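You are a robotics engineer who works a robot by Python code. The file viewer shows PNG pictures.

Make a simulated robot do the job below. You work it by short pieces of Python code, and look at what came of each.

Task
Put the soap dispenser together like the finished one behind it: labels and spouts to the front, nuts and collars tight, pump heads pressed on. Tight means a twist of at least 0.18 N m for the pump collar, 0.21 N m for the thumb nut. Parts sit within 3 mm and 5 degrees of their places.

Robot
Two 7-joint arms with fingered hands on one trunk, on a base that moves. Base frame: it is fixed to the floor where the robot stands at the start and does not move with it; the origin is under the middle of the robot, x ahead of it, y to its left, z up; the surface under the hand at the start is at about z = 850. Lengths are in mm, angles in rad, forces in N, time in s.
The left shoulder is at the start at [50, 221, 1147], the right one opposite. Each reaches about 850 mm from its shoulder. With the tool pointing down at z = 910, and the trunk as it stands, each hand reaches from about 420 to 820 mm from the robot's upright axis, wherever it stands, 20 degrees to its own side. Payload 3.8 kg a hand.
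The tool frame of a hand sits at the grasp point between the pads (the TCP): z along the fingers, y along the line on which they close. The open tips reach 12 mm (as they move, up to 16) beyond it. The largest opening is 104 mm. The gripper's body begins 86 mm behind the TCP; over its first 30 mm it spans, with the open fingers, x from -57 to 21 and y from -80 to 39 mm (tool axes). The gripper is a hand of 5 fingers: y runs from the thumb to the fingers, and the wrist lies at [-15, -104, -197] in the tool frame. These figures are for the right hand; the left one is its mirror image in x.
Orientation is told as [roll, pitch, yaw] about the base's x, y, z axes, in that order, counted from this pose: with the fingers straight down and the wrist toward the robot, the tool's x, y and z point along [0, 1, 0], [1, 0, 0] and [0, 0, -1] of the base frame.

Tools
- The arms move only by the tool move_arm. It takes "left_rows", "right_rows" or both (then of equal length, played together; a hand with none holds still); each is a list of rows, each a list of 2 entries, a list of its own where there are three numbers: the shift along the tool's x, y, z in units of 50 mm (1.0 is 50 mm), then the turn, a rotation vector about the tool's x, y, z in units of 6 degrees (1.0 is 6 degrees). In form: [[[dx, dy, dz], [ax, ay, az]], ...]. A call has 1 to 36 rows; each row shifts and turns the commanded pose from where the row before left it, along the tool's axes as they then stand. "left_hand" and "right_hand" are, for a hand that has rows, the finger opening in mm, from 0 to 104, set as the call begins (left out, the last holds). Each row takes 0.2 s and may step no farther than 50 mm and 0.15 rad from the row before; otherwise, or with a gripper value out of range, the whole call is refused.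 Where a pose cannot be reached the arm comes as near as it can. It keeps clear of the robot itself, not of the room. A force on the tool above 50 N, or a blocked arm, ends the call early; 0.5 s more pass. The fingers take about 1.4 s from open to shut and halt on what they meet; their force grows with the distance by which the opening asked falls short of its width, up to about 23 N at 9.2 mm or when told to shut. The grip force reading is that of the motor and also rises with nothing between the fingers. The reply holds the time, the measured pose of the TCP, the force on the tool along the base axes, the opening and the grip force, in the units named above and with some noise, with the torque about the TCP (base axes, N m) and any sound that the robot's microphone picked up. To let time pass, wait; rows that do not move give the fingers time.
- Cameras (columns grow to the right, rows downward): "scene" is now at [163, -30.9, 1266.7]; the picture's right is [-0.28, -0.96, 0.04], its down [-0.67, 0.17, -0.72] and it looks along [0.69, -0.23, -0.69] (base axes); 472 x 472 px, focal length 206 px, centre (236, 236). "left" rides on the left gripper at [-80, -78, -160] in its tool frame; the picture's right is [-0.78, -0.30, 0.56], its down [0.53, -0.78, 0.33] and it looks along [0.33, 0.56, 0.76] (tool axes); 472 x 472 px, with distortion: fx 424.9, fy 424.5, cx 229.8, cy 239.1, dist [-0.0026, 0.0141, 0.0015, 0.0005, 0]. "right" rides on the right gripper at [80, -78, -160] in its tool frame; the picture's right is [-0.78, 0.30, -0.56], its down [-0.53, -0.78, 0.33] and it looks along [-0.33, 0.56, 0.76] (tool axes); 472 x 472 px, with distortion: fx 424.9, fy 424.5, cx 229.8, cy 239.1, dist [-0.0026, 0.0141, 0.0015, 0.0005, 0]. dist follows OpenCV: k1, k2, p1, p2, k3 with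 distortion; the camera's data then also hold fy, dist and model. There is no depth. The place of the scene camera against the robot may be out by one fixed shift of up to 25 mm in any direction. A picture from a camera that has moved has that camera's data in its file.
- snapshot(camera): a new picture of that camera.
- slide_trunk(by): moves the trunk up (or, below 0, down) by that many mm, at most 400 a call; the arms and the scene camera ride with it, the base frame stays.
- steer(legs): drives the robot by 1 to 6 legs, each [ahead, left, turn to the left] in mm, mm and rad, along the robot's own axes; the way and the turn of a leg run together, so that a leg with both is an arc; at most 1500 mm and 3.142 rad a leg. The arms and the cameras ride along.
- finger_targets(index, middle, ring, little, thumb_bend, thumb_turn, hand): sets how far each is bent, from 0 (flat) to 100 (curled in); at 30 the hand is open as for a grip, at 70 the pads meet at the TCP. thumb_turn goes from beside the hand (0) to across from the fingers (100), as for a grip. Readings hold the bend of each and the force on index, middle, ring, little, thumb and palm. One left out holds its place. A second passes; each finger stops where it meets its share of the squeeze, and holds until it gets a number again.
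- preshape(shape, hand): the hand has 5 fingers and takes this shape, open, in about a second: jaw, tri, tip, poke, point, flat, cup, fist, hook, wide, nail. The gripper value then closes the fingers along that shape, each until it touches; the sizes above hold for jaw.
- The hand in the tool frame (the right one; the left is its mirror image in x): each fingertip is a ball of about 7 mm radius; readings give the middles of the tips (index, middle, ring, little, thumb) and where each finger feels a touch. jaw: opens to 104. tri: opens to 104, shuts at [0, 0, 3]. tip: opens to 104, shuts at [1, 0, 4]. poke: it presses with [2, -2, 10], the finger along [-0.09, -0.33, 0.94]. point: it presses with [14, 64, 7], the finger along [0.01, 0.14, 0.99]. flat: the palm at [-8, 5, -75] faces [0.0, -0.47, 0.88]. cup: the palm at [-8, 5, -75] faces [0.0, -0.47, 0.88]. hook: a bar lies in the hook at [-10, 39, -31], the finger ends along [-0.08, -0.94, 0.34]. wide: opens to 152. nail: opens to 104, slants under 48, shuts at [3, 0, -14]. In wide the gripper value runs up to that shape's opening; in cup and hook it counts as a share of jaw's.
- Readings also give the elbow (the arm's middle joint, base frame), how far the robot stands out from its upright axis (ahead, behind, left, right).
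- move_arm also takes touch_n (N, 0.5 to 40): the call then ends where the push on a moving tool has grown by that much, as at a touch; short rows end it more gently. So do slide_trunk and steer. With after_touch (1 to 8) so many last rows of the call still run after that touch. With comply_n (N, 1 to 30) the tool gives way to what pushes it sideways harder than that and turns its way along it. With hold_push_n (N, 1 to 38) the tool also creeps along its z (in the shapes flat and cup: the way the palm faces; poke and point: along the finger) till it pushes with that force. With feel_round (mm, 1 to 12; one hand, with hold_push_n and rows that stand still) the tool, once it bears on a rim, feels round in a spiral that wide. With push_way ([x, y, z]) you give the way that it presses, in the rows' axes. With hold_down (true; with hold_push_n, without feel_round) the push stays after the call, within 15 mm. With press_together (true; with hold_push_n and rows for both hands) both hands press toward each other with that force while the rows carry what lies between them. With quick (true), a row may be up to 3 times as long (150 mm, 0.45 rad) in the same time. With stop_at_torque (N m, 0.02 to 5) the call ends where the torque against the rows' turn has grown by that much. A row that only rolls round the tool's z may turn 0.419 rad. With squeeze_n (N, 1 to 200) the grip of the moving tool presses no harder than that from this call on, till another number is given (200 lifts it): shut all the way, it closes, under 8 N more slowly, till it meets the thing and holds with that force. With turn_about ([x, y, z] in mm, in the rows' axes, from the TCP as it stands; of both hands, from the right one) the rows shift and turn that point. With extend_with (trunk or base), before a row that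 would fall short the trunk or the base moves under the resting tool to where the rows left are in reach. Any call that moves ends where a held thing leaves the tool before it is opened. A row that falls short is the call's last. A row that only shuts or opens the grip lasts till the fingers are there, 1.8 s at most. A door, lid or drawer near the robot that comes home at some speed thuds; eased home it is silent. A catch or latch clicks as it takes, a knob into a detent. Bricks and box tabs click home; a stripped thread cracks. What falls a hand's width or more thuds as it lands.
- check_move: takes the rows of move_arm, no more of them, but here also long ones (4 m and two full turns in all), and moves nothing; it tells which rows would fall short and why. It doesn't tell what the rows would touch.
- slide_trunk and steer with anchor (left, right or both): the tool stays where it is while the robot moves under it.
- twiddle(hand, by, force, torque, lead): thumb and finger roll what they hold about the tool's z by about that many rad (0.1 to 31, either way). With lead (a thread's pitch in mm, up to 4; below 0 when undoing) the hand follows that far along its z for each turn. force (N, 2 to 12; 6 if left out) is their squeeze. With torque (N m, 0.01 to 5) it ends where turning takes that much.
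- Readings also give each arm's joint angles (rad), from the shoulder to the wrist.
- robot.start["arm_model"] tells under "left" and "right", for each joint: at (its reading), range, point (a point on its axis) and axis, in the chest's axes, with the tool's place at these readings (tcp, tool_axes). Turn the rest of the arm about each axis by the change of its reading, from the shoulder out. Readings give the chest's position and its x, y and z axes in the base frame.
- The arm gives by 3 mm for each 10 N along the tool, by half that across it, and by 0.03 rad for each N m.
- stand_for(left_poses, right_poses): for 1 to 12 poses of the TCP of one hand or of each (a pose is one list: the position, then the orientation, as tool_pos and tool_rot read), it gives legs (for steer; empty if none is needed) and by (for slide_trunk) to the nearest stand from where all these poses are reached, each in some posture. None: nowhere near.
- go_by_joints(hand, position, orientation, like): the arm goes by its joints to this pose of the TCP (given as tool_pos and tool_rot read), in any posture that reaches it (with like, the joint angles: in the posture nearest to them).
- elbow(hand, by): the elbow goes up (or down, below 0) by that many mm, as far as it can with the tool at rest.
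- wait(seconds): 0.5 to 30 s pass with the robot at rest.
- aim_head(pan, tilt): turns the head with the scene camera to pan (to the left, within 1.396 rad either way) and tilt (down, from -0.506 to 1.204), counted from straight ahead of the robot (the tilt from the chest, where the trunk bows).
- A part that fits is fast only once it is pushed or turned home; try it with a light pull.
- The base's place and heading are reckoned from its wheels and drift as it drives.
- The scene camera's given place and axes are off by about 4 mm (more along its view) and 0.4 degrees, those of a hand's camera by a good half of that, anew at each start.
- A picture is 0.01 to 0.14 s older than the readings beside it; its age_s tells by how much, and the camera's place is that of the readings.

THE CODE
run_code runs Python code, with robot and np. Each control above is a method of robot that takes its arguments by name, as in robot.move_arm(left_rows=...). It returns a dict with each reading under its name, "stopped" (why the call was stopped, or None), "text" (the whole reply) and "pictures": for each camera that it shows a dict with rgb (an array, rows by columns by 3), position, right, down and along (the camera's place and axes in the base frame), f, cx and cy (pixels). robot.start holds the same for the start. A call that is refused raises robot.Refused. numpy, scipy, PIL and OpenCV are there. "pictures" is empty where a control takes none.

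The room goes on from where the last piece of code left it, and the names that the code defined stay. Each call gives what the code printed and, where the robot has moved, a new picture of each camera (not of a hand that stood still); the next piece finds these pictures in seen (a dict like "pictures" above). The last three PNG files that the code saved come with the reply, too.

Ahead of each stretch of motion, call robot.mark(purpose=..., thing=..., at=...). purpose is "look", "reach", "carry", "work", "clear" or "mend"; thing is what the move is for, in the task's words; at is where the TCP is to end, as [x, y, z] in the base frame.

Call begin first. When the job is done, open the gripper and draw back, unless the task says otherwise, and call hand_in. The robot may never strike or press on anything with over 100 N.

Request:
begin()

```text
The code runs in /workdir/runs/start0.
t: 0.0
left_tool_pos: [498.4, 3.6, 1152.4]
left_tool_rot: [0.0, -0.002, -0.001]
left_force: [0.4, 0.6, -0.3]
left_torque: [0.03, 0.0, 0.01]
left_opening: 103.9
left_grasp_force: 0.0
left_shape: jaw
left_bend: [30.0, 30.0, 30.0, 30.0, 30.0, 97.0]
left_finger forces: [0.1, 0.0, 0.0, 0.0, 0.0, 0.1]
left_fingertips: [[-5.3, 58.4, 3.0], [10.4, 58.8, 4.0], [28.4, 60.7, 0.7], [42.8, 57.6, -19.1], [0.7, -58.8, 2.3]]
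left_joint angles: [1.674, 0.276, -0.925, 1.737, 0.925, -2.011, 1.091]
left_elbow: [339.5, 276.1, 1152.3]
right_tool_pos: [390.8, -351.5, 1165.6]
right_tool_rot: [-0.001, 0.001, 0.0]
right_force: [-0.8, 0.1, 0.0]
right_torque: [-0.01, 0.04, 0.01]
right_opening: 103.7
right_grasp_force: 0.0
right_shape: jaw
right_bend: [30.0, 30.0, 30.0, 30.0, 30.0, 97.0]
right_finger forces: [0.0, 0.0, 0.0, 0.1, 0.0, 0.1]
right_fingertips: [[6.0, 58.0, 3.4], [-10.5, 59.4, 3.7], [-27.8, 58.3, -0.1], [-43.3, 57.0, -18.7], [0.5, -58.4, 2.2]]
right_joint angles: [0.834, 1.962, -0.127, 2.142, 1.868, -1.302, 0.496]
right_elbow: [2.5, -491.6, 1249.2]
trunk travel left (down, up): [-225.0, 231.0]
robot x, y, heading: [-1.6, 3.1, -0.003]
stands out: [574.0, 316.0, 348.0, 569.0]
chest position: [11.1, 0.6, 1151.9]
chest axes: [[0.99, 0.0, -0.141], [0.0, 1.0, 0.0001], [0.141, -0.0001, 0.99]]
head pan, tilt: [-0.288, 0.628]
at 0 s; pictures: scene, right, left
```

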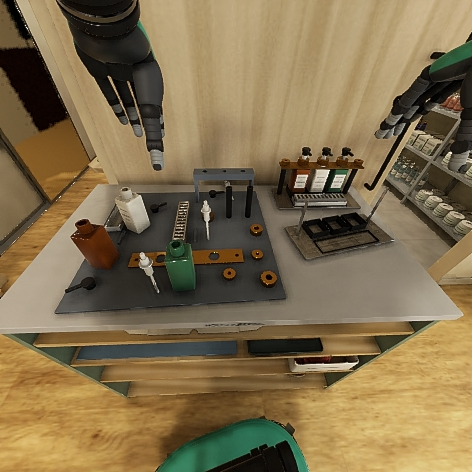

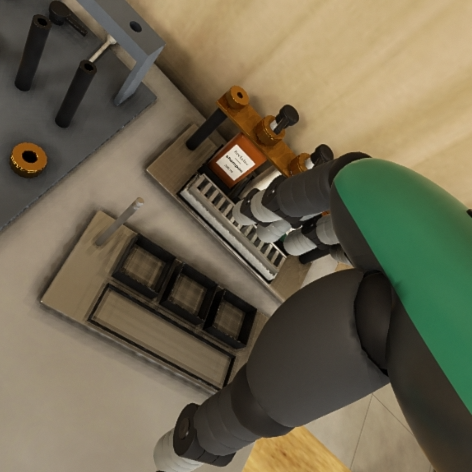

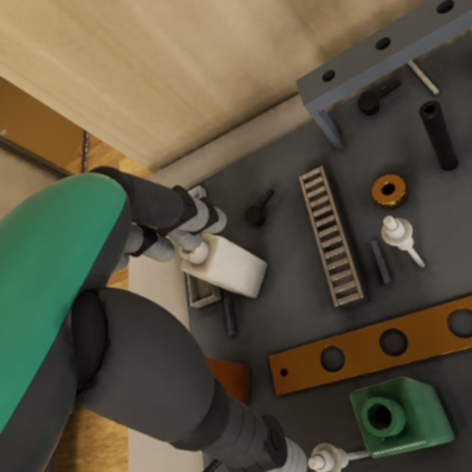

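```python
import numpy as np, cv2, os
from PIL import Image
print(robot.start.keys())
P=robot.start['pictures']
for k,v in P.items():
    print(k,{a:(b if a!='rgb' else b.shape) for a,b in v.items()})
def up(img,box,s,name):
    x0,y0,x1,y1=box
    im=Image.fromarray(img[y0:y1,x0:x1]).resize((int((x1-x0)*s),int((y1-y0)*s)),Image.LANCZOS)
    im.save(name)
up(P['scene']['rgb'],(40,150,300,330),5,'a.png')
up(P['scene']['rgb'],(255,130,415,275),7,'b.png')
up(P['right']['rgb'],(0,0,472,472),2.5,'c.png')
print(robot.start['arm_model'])
```

```text
dict_keys(['stopped', 'text', 't', 'left_tool_pos', 'left_tool_rot', 'left_force', 'left_torque', 'left_opening', 'left_grasp_force', 'left_shape', 'left_bend', 'left_finger forces', 'left_fingertips', 'left_joint angles', 'left_elbow', 'right_tool_pos', 'right_tool_rot', 'right_force', 'right_torque', 'right_opening', 'right_grasp_force', 'right_shape', 'right_bend', 'right_finger forces', 'right_fingertips', 'right_joint angles', 'right_elbow', 'trunk travel left (down, up)', 'robot x, y, heading', 'stands out', 'chest position', 'chest axes', 'head pan, tilt', 'pictures', 'arm_model'])
scene {'position': array([ 163. ,  -30.9, 1266.7]), 'right': array([-0.2805, -0.959 ,  0.0399]), 'down': array([-0.6724,  0.1666, -0.7212]), 'along': array([ 0.685 , -0.2291, -0.6915]), 'f': 206.4, 'cx': 236.0, 'cy': 236.0, 'age_s': 0.115, 'rgb': (472, 472, 3)}
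right {'position': array([ 312.9, -271.3, 1324.2]), 'right': array([ 0.2946, -0.7766,  0.5569]), 'down': array([-0.7776, -0.5336, -0.3327]), 'along': array([ 0.5555, -0.335 , -0.7611]), 'f': 424.9, 'cx': 229.8, 'cy': 239.1, 'fy': 424.5, 'dist': array([-0.0026,  0.0141,  0.0015,  0.0005,  0.    ]), 'model': 'radial', 'age_s': 0.098, 'rgb': (472, 472, 3)}
left {'position': array([ 418.3,  -74.7, 1310. ]), 'right': array([-0.2962, -0.7767, -0.5561]), 'down': array([-0.7776,  0.5341, -0.3317]), 'along': array([ 0.5546,  0.3341, -0.762 ]), 'f': 424.9, 'cx': 229.8, 'cy': 239.1, 'fy': 424.5, 'dist': array([-0.0026,  0.0141,  0.0015,  0.0005,  0.    ]), 'model': 'radial', 'age_s': 0.1, 'rgb': (472, 472, 3)}
{'left': {'at': [1.67307, 0.27646, -0.92468, 1.73748, 0.92433, -2.0101, 1.09066], 'range': [[-1.15192, 2.96706], [-0.40143, 2.56563], [-2.56563, 2.56563], [0.03491, 2.51327], [-2.86234, 2.86234], [-2.00713, 2.00713], [-3.00197, 3.00197]], 'point': [[39.7, 152.2, 0.2], [39.7, 221.2, 0.2], [123.6, 245.1, 8.8], [323.8, 278.2, 47.3], [351.8, 198.1, 115.9], [350.5, 19.1, 248.9], [389.5, 19.1, 210.0]], 'axis': [[0.0, -1.0, 0.0001], [-0.1024, 0.0001, 0.9947], [-0.957, -0.2729, -0.0985], [0.2452, -0.5794, -0.7773], [0.0058, 0.8027, -0.5964], [-0.6261, -0.4622, -0.628], [-0.7082, -0.0001, 0.706]], 'slides': [False, False, False, False, False, False, False], 'tcp': [481.7, 4.1, 68.3], 'tool_axes': [[-0.0003, 1.0, -0.0001], [0.9901, 0.0003, 0.1407], [0.1407, -0.0001, -0.9901]]}, 'right': {'at': [0.83497, 1.9614, -0.12828, 2.14117, 1.86715, -1.30219, 0.49585], 'range': [[-1.15192, 2.96706], [-0.40143, 2.56563], [-2.56563, 2.56563], [0.03491, 2.51327], [-2.86234, 2.86234], [-2.00713, 2.00713], [-3.00197, 3.00197]], 'point': [[39.7, -152.0, 0.2], [39.7, -221.0, 0.3], [15.0, -302.0, 22.6],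 [-20.4, -492.4, 94.3], [67.1, -468.1, 154.6], [242.5, -365.9, 247.0], [281.5, -365.9, 208.2]], 'axis': [[0.0, -1.0, 0.0001], [-0.6711, -0.0001, -0.7414], [-0.2823, -0.9247, 0.2556], [-0.5941, 0.3777, 0.7102], [0.7864, 0.4583, 0.4141], [0.3352, -0.8798, 0.3371], [0.7089, -0.0001, -0.7053]], 'slides': [False, False, False, False, False, False, False], 'tcp': [373.8, -350.9, 66.5], 'tool_axes': [[0.0004, 1.0, 0.0002], [0.9899, -0.0004, 0.1417], [0.1417, 0.0001, -0.9899]]}}
at 0 s; pictures: a.png, b.png, c.png
```

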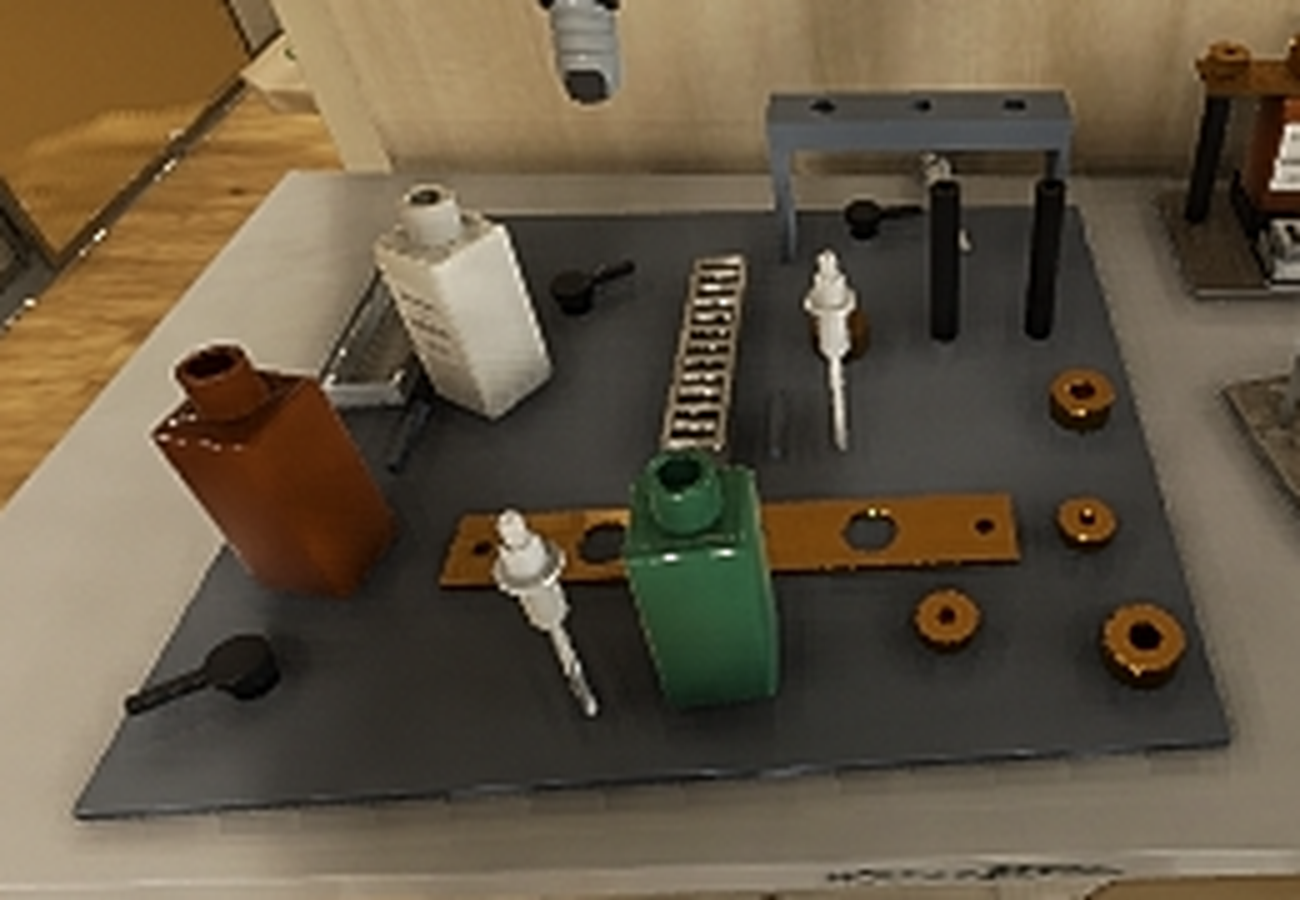

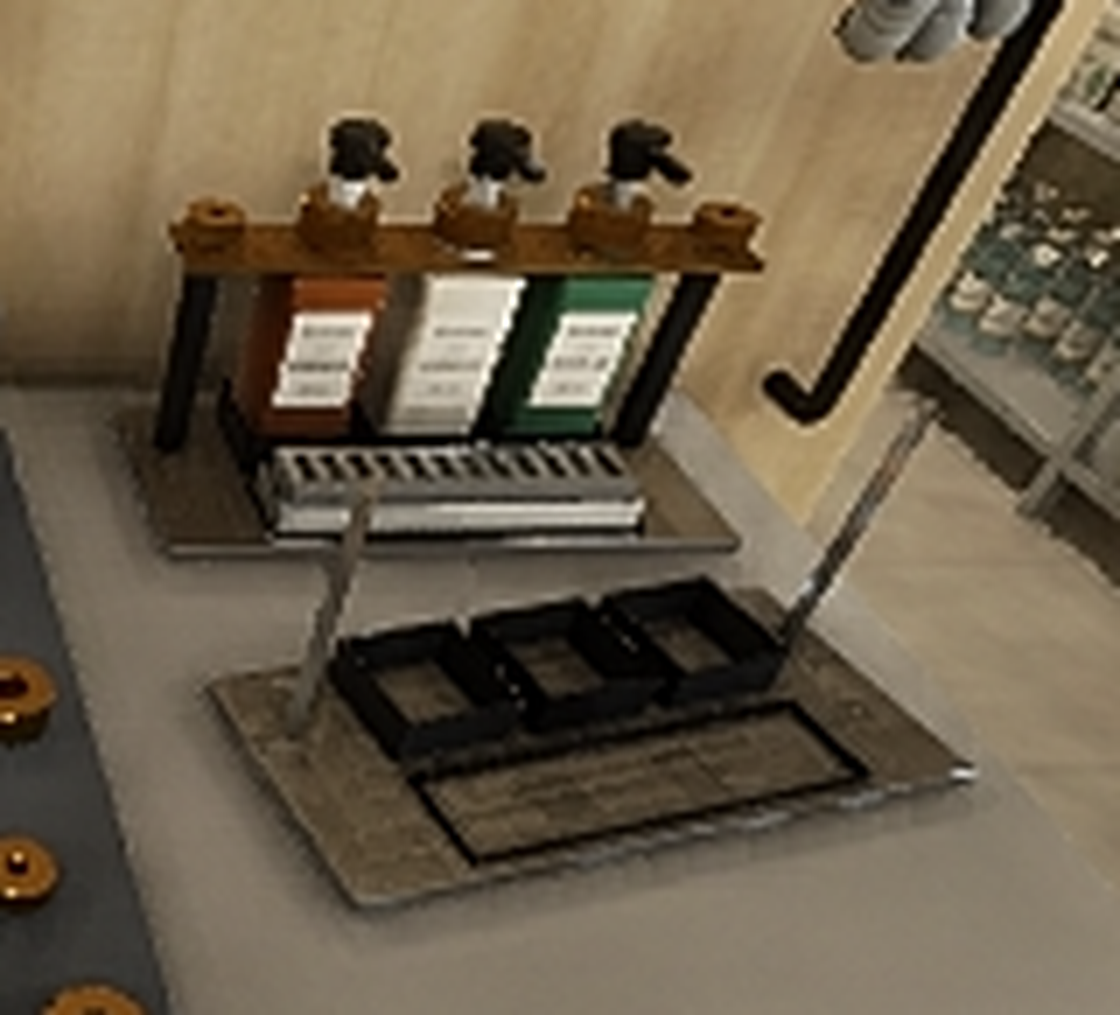

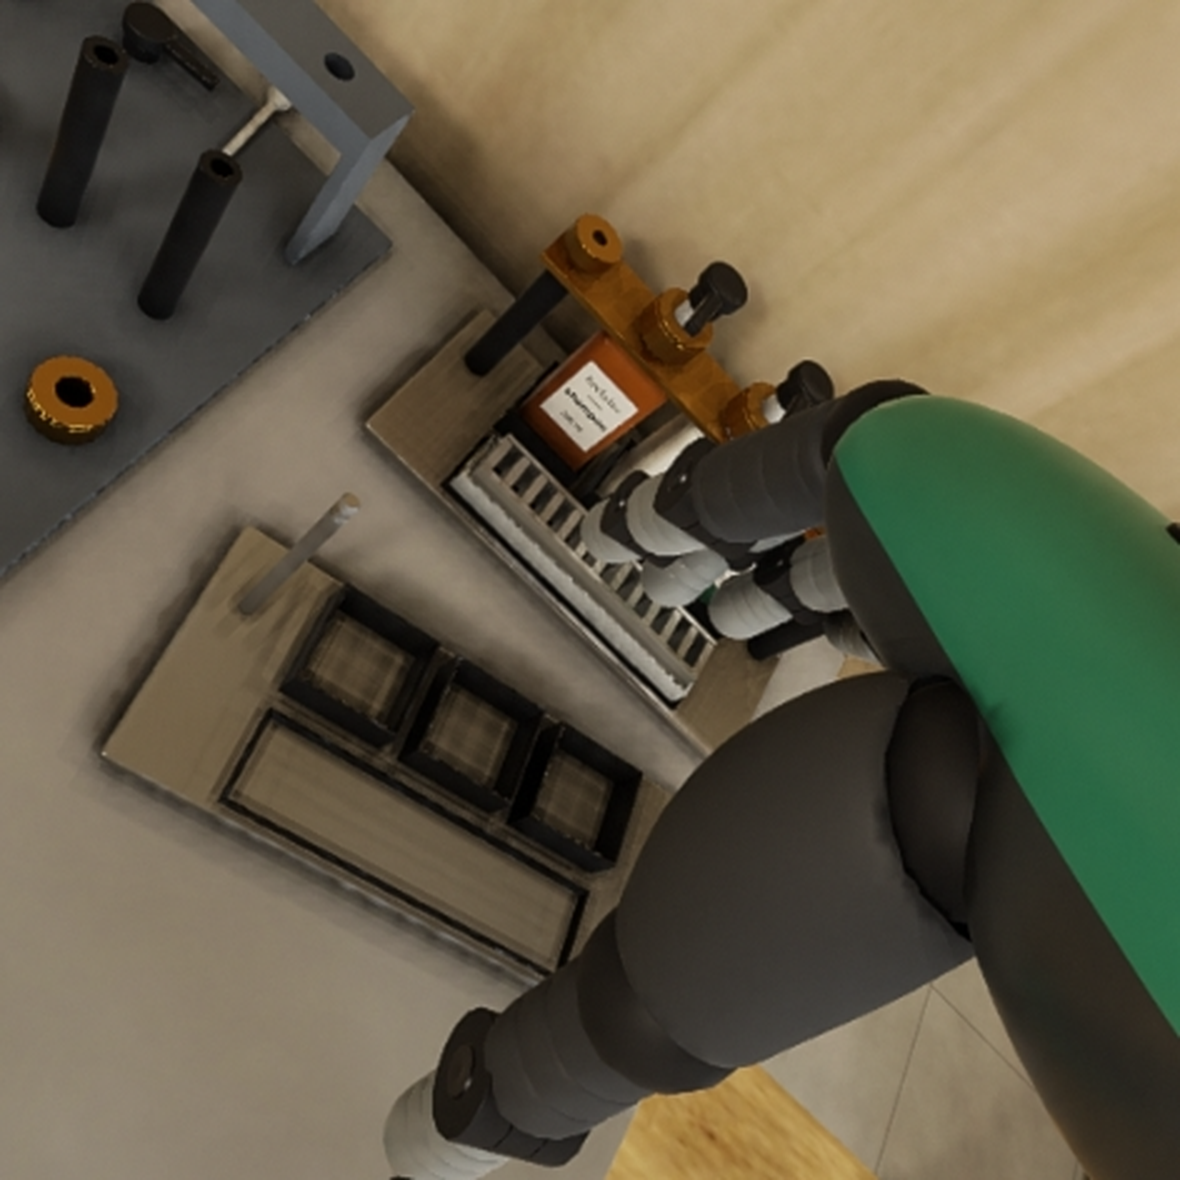

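```python
up(P['left']['rgb'],(0,0,472,472),2.7,'a.png')
up(P['left']['rgb'],(270,0,472,200),6,'b.png')
up(P['left']['rgb'],(150,160,350,360),6,'c.png')
print(robot.start['text'])
help(robot)
```

```text
t: 0.0
left_tool_pos: [498.4, 3.6, 1152.4]
left_tool_rot: [0.0, -0.002, -0.001]
left_force: [0.4, 0.6, -0.3]
left_torque: [0.03, 0.0, 0.01]
left_opening: 103.9
left_grasp_force: 0.0
left_shape: jaw
left_bend: [30.0, 30.0, 30.0, 30.0, 30.0, 97.0]
left_finger forces: [0.1, 0.0, 0.0, 0.0, 0.0, 0.1]
left_fingertips: [[-5.3, 58.4, 3.0], [10.4, 58.8, 4.0], [28.4, 60.7, 0.7], [42.8, 57.6, -19.1], [0.7, -58.8, 2.3]]
left_joint angles: [1.674, 0.276, -0.925, 1.737, 0.925, -2.011, 1.091]
left_elbow: [339.5, 276.1, 1152.3]
right_tool_pos: [390.8, -351.5, 1165.6]
right_tool_rot: [-0.001, 0.001, 0.0]
right_force: [-0.8, 0.1, 0.0]
right_torque: [-0.01, 0.04, 0.01]
right_opening: 103.7
right_grasp_force: 0.0
right_shape: jaw
right_bend: [30.0, 30.0, 30.0, 30.0, 30.0, 97.0]
right_finger forces: [0.0, 0.0, 0.0, 0.1, 0.0, 0.1]
right_fingertips: [[6.0, 58.0, 3.4], [-10.5, 59.4, 3.7], [-27.8, 58.3, -0.1], [-43.3, 57.0, -18.7], [0.5, -58.4, 2.2]]
right_joint angles: [0.834, 1.962, -0.127, 2.142, 1.868, -1.302, 0.496]
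right_elbow: [2.5, -491.6, 1249.2]
trunk travel left (down, up): [-225.0, 231.0]
robot x, y, heading: [-1.6, 3.1, -0.003]
stands out: [574.0, 316.0, 348.0, 569.0]
chest position: [11.1, 0.6, 1151.9]
chest axes: [[0.99, 0.0, -0.141], [0.0, 1.0, 0.0001], [0.141, -0.0001, 0.99]]
head pan, tilt: [-0.288, 0.628]
Help on Robot in module __main__ object:

class Robot(builtins.object)
 |  Methods defined here:
 |
 |  __getattr__(self, name)
 |
 |  __init__(self)
 |      Initialize self.  See help(type(self)) for accurate signature.
 |
 |  ----------------------------------------------------------------------
 |  Data descriptors defined here:
 |
 |  __dict__
 |      dictionary for instance variables
 |
 |  __weakref__
 |      list of weak references to the object
 |
 |  ----------------------------------------------------------------------
 |  Data and other attributes defined here:
 |
 |  Refused = <class '__main__.Refused'>
at 0 s; pictures: a.png, b.png, c.png
```

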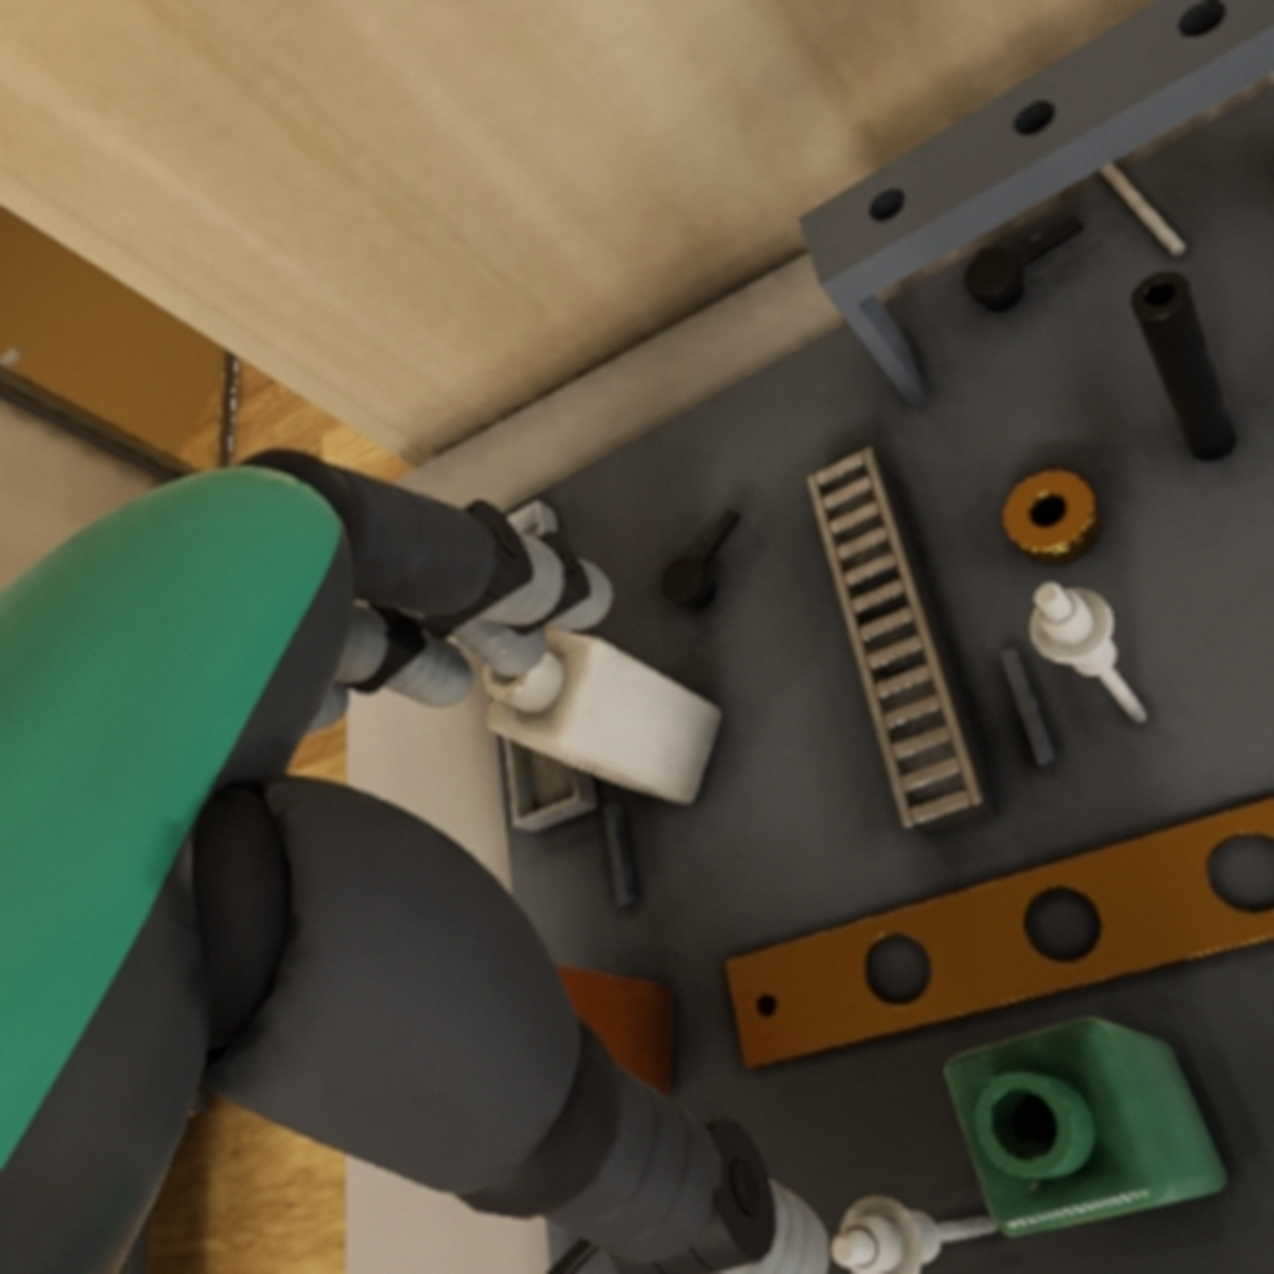

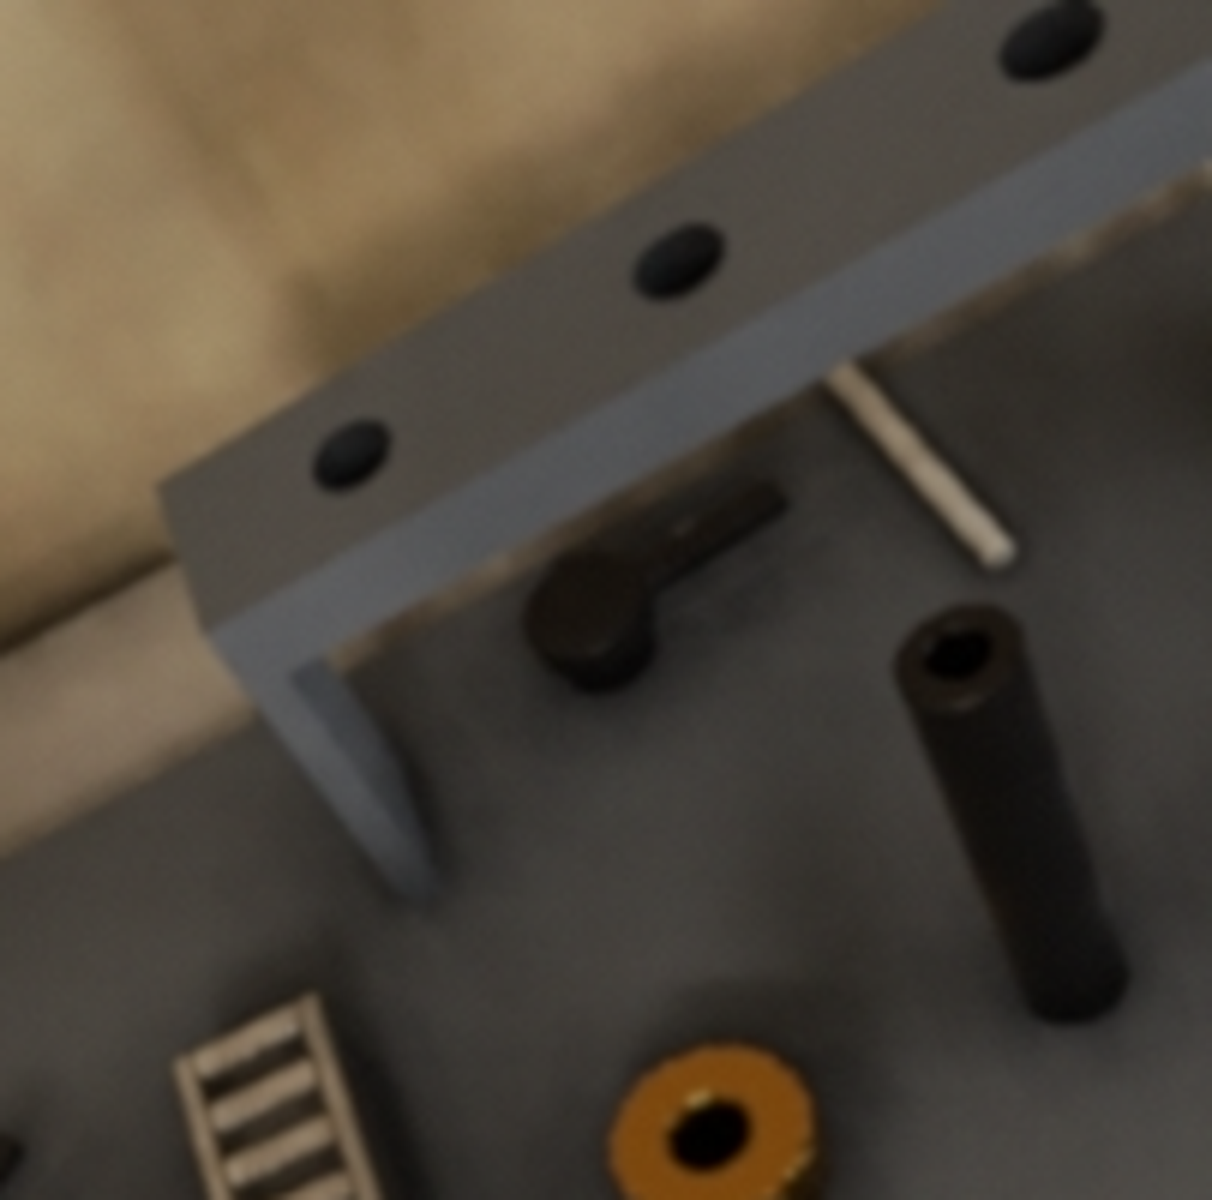

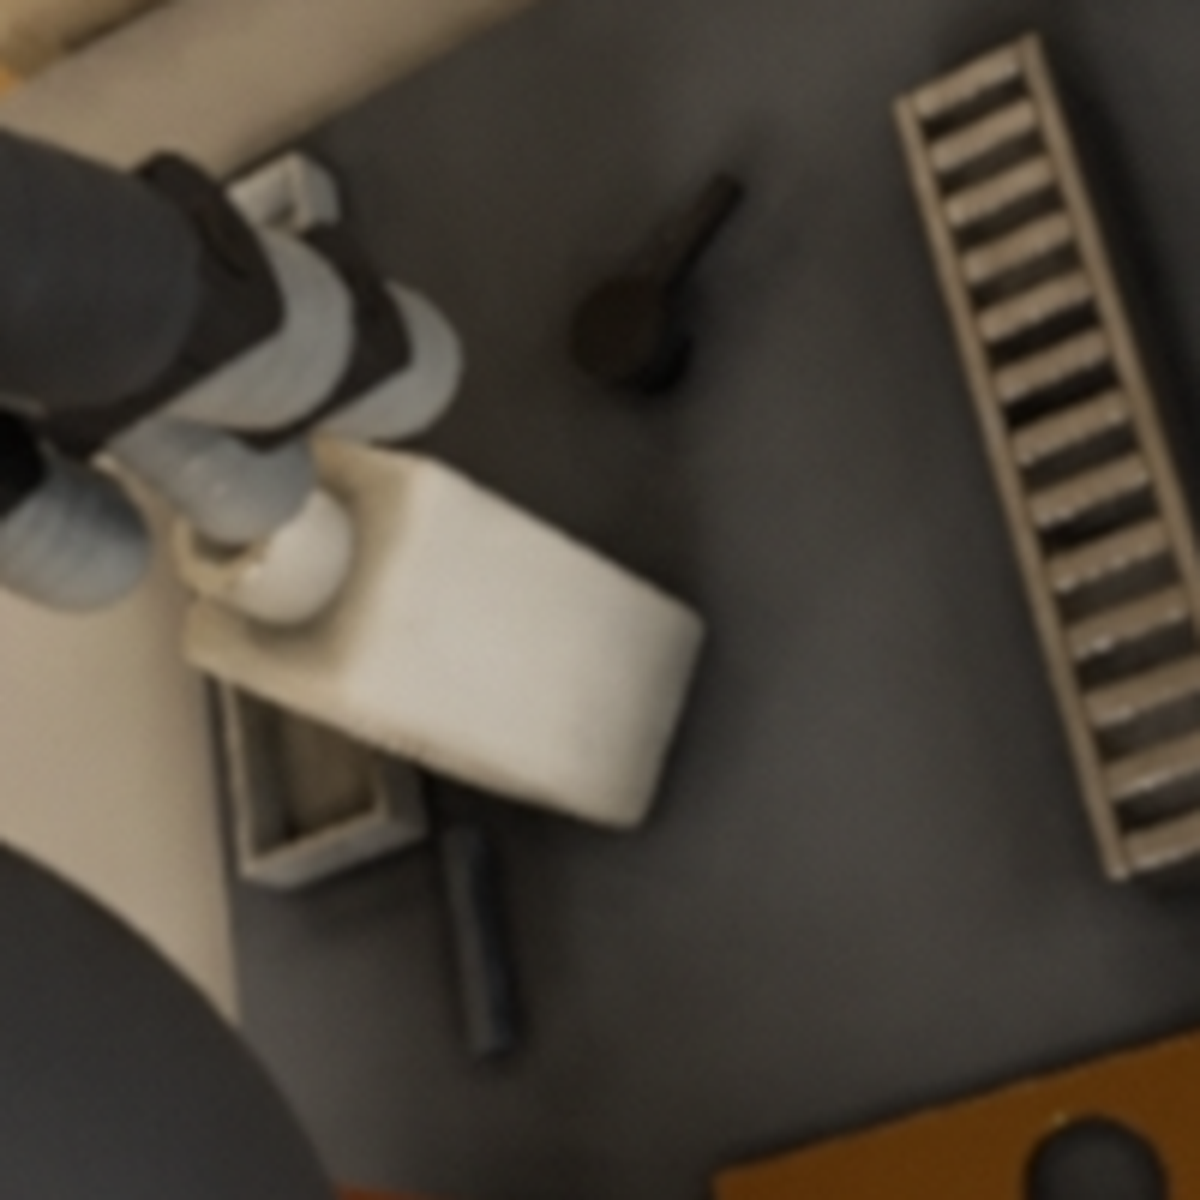

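```python
from scipy.spatial.transform import Rotation as Rot
np.set_printoptions(precision=1,suppress=True,linewidth=150)
def Kd(p):
    K=np.array([[p['f'],0,p['cx']],[0,p.get('fy',p['f']),p['cy']],[0,0,1.]])
    d=np.array(p.get('dist',np.zeros(5)),float)
    return K,d
def camR(p):
    R=np.array([p['right'],p['down'],p['along']],float).T
    U,S,Vt=np.linalg.svd(R); return U@Vt
def ray(p,u,v):
    K,d=Kd(p)
    xy=cv2.undistortPoints(np.array([[[u,v]]],float),K,d)[0,0]
    r=camR(p)@np.array([xy[0],xy[1],1.]); return np.array(p['position'],float),r/np.linalg.norm(r)
def hit(p,u,v,z):
    o,r=ray(p,u,v); return o+r*(z-o[2])/r[2]
def proj(p,X):
    X=np.atleast_2d(np.array(X,float)); K,d=Kd(p)
    Xc=(X-p['position'])@camR(p)
    uv,_=cv2.projectPoints(Xc,np.zeros(3),np.zeros(3),K,d)
    return uv[:,0]
def tri(obs):
    A=np.zeros((3,3));b=np.zeros(3);rs=[]
    for p,u,v in obs:
        o,r=ray(p,u,v);M=np.eye(3)-np.outer(r,r);A+=M;b+=M@o;rs.append((o,M))
    X=np.linalg.solve(A,b)
    return X,[round(float(np.linalg.norm(M@(X-o))),1) for o,M in rs]
S,L,R_=P['scene'],P['left'],P['right']
def sa(x,y): return (S,40+x/5-0.5,150+y/5-0.5)
def sb(x,y): return (S,255+x/7-0.5,130+y/7-0.5)
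def rc(x,y): return (R_,x/2.5-0.5,y/2.5-0.5)
def la(x,y): return (L,x/2.7-0.5,y/2.7-0.5)
items={
'pump1 top':[sa(826,258),la(1050,595)],
'pump1 tip':[sa(841,447),la(1142,718)],
'sleeve1 top':[sa(945,187),la(1160,294),rc(103,53)],
'sleeve2 top':[sa(1050,186),rc(220,167)],
'sleeve1 top LR':[la(1160,294),rc(103,53)],
'rack hole3':[sa(1014,104),la(1201,18),rc(339,66)],
'rack hole3 LR':[la(1201,18),rc(339,66)],
'rack hole1':[sa(822,106),la(886,205)],
'green top':[sa(682,470),la(1027,1125)],
'plate hole L':[sa(484,549),la(767,1004)],
'collar':[sa(1081,390),rc(72,391)],
'rod1 top':[sb(372,478),rc(347,505)],
'rod1 bot':[sb(298,730),rc(248,608)],
'base FL':[sb(358,900),rc(105,752)],
'base BL':[sb(208,684),rc(250,527)],
'ref nut':[sb(215,208),rc(598,237)],
'ref FL':[sb(168,545),rc(368,425)],
'head2':[sa(862,213),la(992,272),rc(147,25)],
'pump3 tip':[sa(966,248),la(1180,248)],
'pump2 top':[sa(511,520),la(850,1248)],
'grate c1':[sa(697,258),la(808,478)],
'grate c2':[sa(745,256),la(870,448)],
'grate c3':[sa(662,446),la(905,826)],
}
for k,v in items.items(): print(k,*tri(v))
```

```text
pump1 top [579.2 -76.9 984.5] [9.3, 9.3]
pump1 tip [578.7 -77.1 857.9] [9.3, 9.3]
sleeve1 top [ 656.1 -154.2  971.6] [11.6, 8.5, 3.8]
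sleeve2 top [ 632.8 -214.5  980.1] [6.6, 6.6]
sleeve1 top LR [ 665.7 -148.4  964.4] [1.2, 1.2]
rack hole3 [ 743.1 -221.3  970.8] [12.0, 9.2, 3.3]
rack hole3 LR [ 756.7 -217.1  961.4] [0.9, 0.9]
rack hole1 [ 768.8 -106.8  967. ] [9.6, 9.6]
green top [453.9  -0.3 985. ] [9.2, 9.2]
plate hole L [547.1 107.3 863.4] [9.2, 9.2]
collar [ 559.2 -213.7  895.5] [7.5, 7.5]
rod1 top [ 519.1 -319.9 1001.1] [6.5, 6.5]
rod1 bot [ 520.3 -322.4  883.3] [8.8, 8.8]
base FL [ 438.2 -303.8  877.4] [8.0, 8.0]
base BL [ 560.2 -304.8  876.5] [7.8, 7.8]
ref nut [ 715.3 -356.9 1008.7] [5.6, 5.6]
ref FL [ 644.4 -325.6  883.5] [6.1, 6.1]
head2 [ 776.6 -128.8  886. ] [11.6, 8.6, 3.1]
pump3 tip [ 752.1 -197.7  858.2] [10.0, 10.0]
pump2 top [444.6  59.4 984.3] [8.3, 8.3]
grate c1 [740.4 -16.5 888.2] [9.8, 9.8]
grate c2 [734.7 -46.3 888.3] [9.3, 9.3]
grate c3 [576.4  16.5 884.9] [9.7, 9.7]
at 0 s; pictures: none, as the robot has not moved
```

```python
from scipy.optimize import least_squares
def adj(p,dp,dr):
    q=dict(p); q['position']=np.array(p['position'])+dp
    Rm=Rot.from_rotvec(dr).as_matrix()
    for k in ('right','down','along'): q[k]=Rm@np.array(p[k])
    return q
its={k:v for k,v in items.items() if not k.endswith('LR')}
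def cams(x):
    return {id(S):adj(S,x[0:3],x[3:6]),id(L):adj(L,x[6:9],x[9:12]),id(R_):adj(R_,x[12:15],x[15:18])}
def res(x):
    c=cams(x); r=[]
    for k,v in its.items():
        ob=[(c[id(p)],u,w) for p,u,w in v]
        X,_=tri(ob)
        for p,u,w in ob: r+=list((proj(p,X)[0]-[u,w])/0.5)
    r+=list(x[0:3]/15)+list(x[3:6]/0.005)+list(x[6:9]/1.5)+list(x[9:12]/0.003)+list(x[12:15]/1.5)+list(x[15:18]/0.003)
    return np.array(r)
sol=least_squares(res,np.zeros(18),x_scale=[1,1,1,.003,.003,.003]*3)
np.set_printoptions(precision=4);print(sol.x,sol.cost);np.set_printoptions(precision=1)
c=cams(sol.x)
for k,v in its.items(): print(k,*tri([(c[id(p)],u,w) for p,u,w in v]))
```

```text
[ 7.532  15.7445 -1.3345  0.0064 -0.0013 -0.0003  0.4715 -0.3753  0.5302 -0.0007  0.0007 -0.0001 -0.5469  0.2181 -0.5168 -0.002   0.0001  0.001 ] 13.247521411214324
pump1 top [582.7 -68.3 983.7] [0.1, 0.1]
pump1 tip [581.1 -68.1 859.3] [0.7, 0.7]
sleeve1 top [ 666.  -148.8  963.5] [0.2, 0.3, 0.5]
sleeve2 top [ 656.7 -207.9  961.7] [0.3, 0.3]
rack hole3 [ 755.4 -217.5  962.3] [0.3, 0.5, 0.1]
rack hole1 [776.4 -98.7 963.6] [0.1, 0.1]
green top [456.1   8.3 985.7] [0.2, 0.2]
plate hole L [549.8 116.2 864. ] [0.3, 0.3]
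collar [ 578.1 -207.   874.3] [0.2, 0.2]
rod1 top [ 537.4 -319.4  983.1] [0.6, 0.6]
rod1 bot [ 538.4 -321.8  860. ] [1.1, 1.1]
base FL [ 451.2 -301.8  855.6] [0.1, 0.1]
base BL [ 580.4 -303.2  852.7] [0.2, 0.2]
ref nut [ 750.3 -360.6  987.6] [0.2, 0.2]
ref FL [ 670.5 -325.6  858.5] [1.1, 1.1]
head2 [ 790.5 -122.7  874.9] [0.1, 0.9, 0.8]
pump3 tip [ 753.4 -188.1  859.9] [0.1, 0.1]
pump2 top [446.4  67.7 985.3] [0.2, 0.2]
grate c1 [747.8  -7.2 884.2] [0.4, 0.4]
grate c2 [741.  -37.4 885.3] [0.2, 0.2]
grate c3 [579.8  25.4 884.4] [0.4, 0.4]
at 0 s; pictures: none, as the robot has not moved
```

```python
def snap(cam,n=1):
    ps=[robot.snapshot(camera=cam) for _ in range(n)]
    p=dict(ps[-1]['pictures'][cam])
    if n>1:
        p['rgb']=np.clip(np.mean([q['pictures'][cam]['rgb'].astype(float) for q in ps],0)+.5,0,255).astype(np.uint8)
        for k in ('position','right','down','along'): p[k]=np.mean([q['pictures'][cam][k] for q in ps],0)
    p['_r']=ps[-1]
    return p
s1=snap('scene',4); l1=snap('left',4); r1=snap('right',4)
print(s1['_r']['text'][:600])
for p,q in ((s1,S),(l1,L),(r1,R_)): print(p['position'],q['position'],np.abs(p['rgb'].astype(float)-q['rgb']).mean())
def gam(img,g=0.6): return (255*(img/255.)**g).astype(np.uint8)
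up(gam(s1['rgb']),(170,155,280,260),11,'a.png')
up(gam(r1['rgb']),(0,0,180,180),7,'b.png')
up(gam(l1['rgb']),(300,190,472,340),7,'c.png')
```

```text
taken
[ 163.   -30.9 1266.7] [ 163.   -30.9 1266.7] 0.6441336301828976
[ 418.3  -74.7 1310. ] [ 418.3  -74.7 1310. ] 6.576755960930767
[ 312.9 -271.3 1324.2] [ 312.9 -271.3 1324.2] 4.850901919946375
at 0 s; pictures: a.png, b.png, c.png
```

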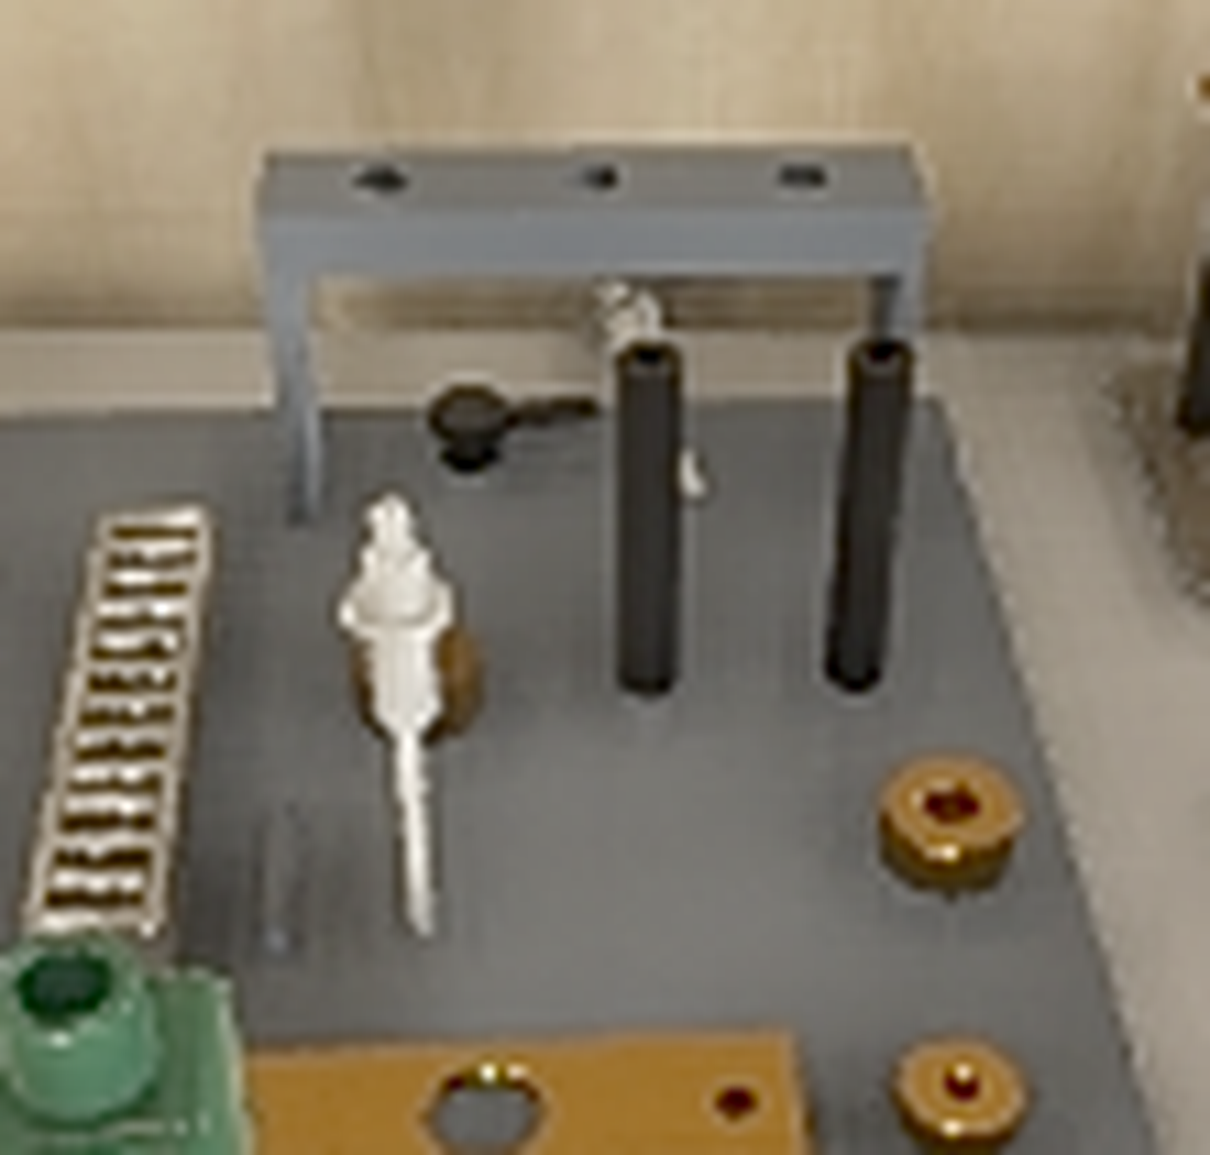

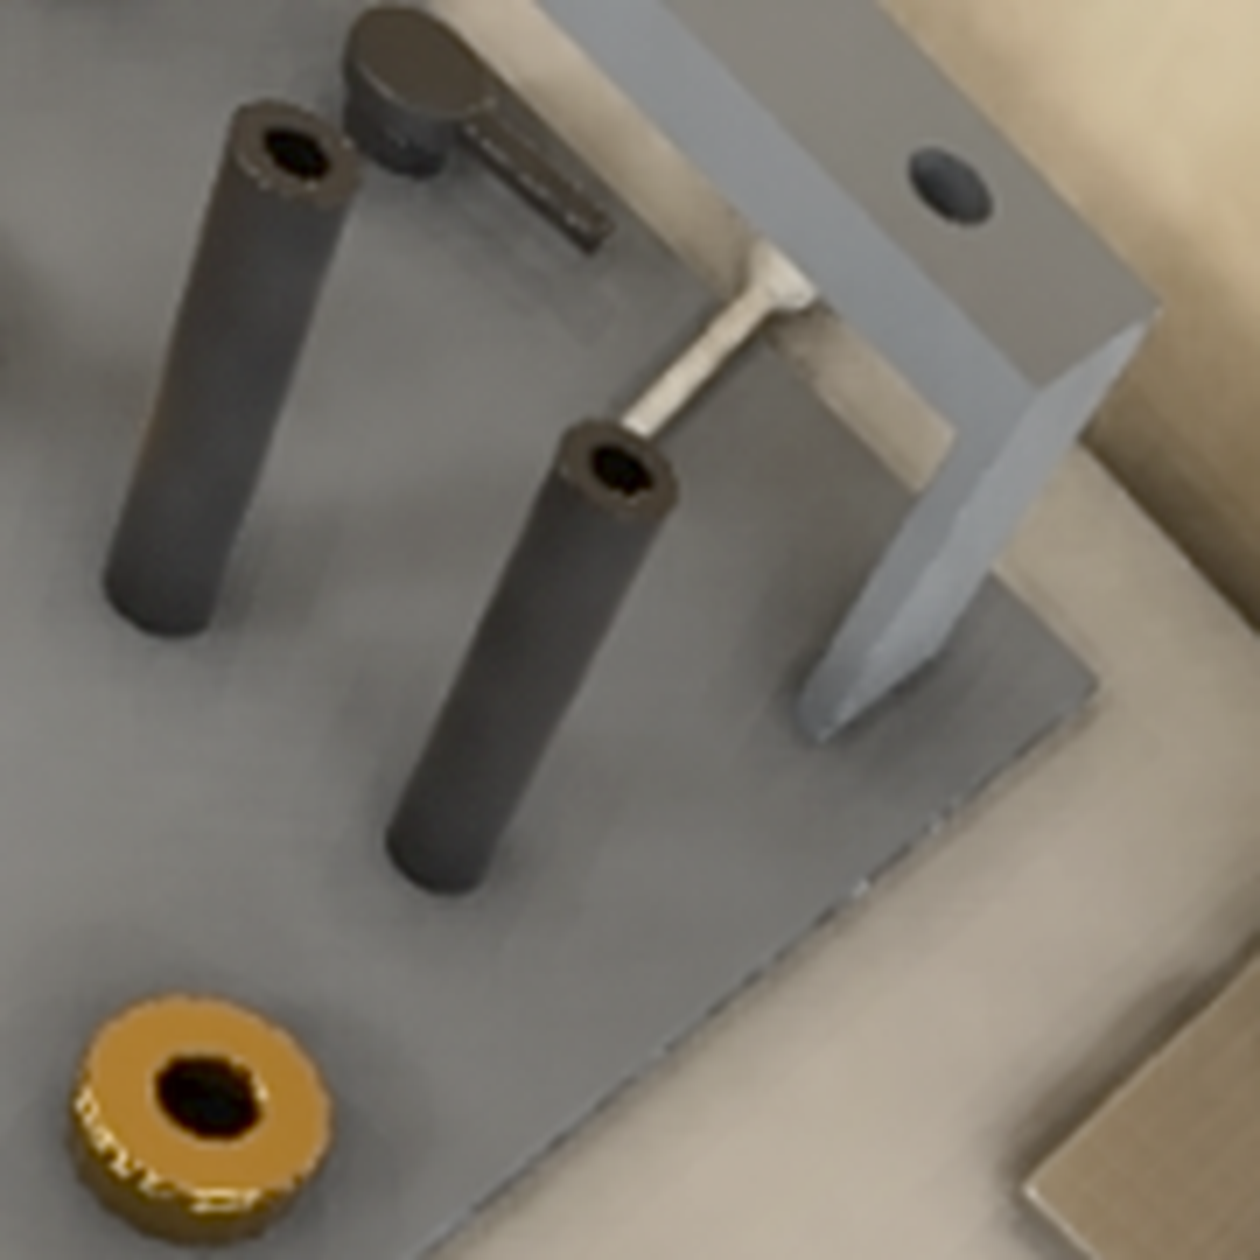

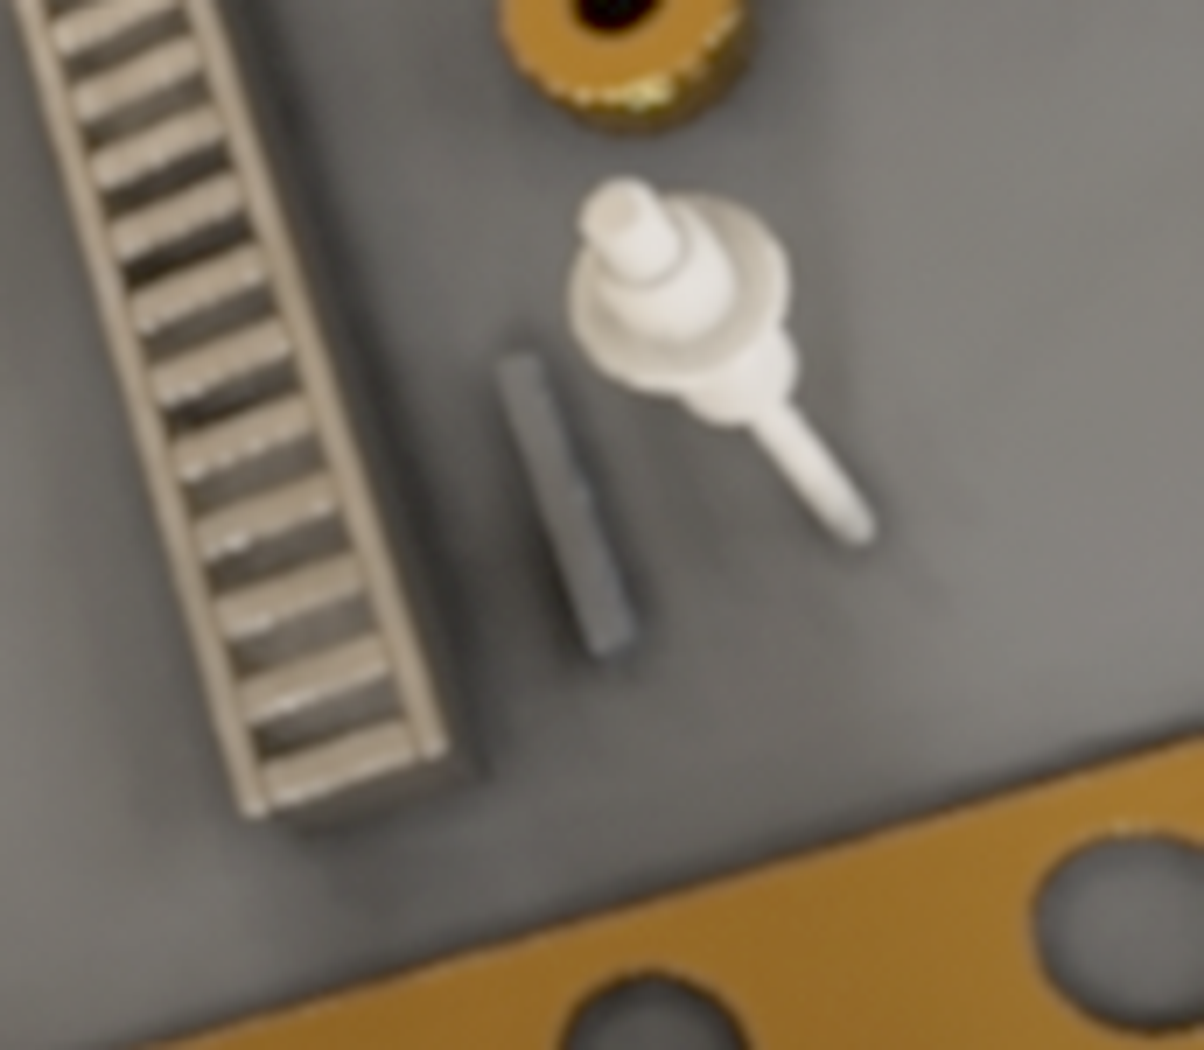

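```python
up(gam(r1['rgb']),(30,185,280,400),5,'a.png')
up(gam(r1['rgb']),(135,75,345,310),5.5,'b.png')
up(gam(s1['rgb']),(55,180,205,320),8,'c.png')
```

```text
at 0 s; pictures: a.png, b.png, c.png
```

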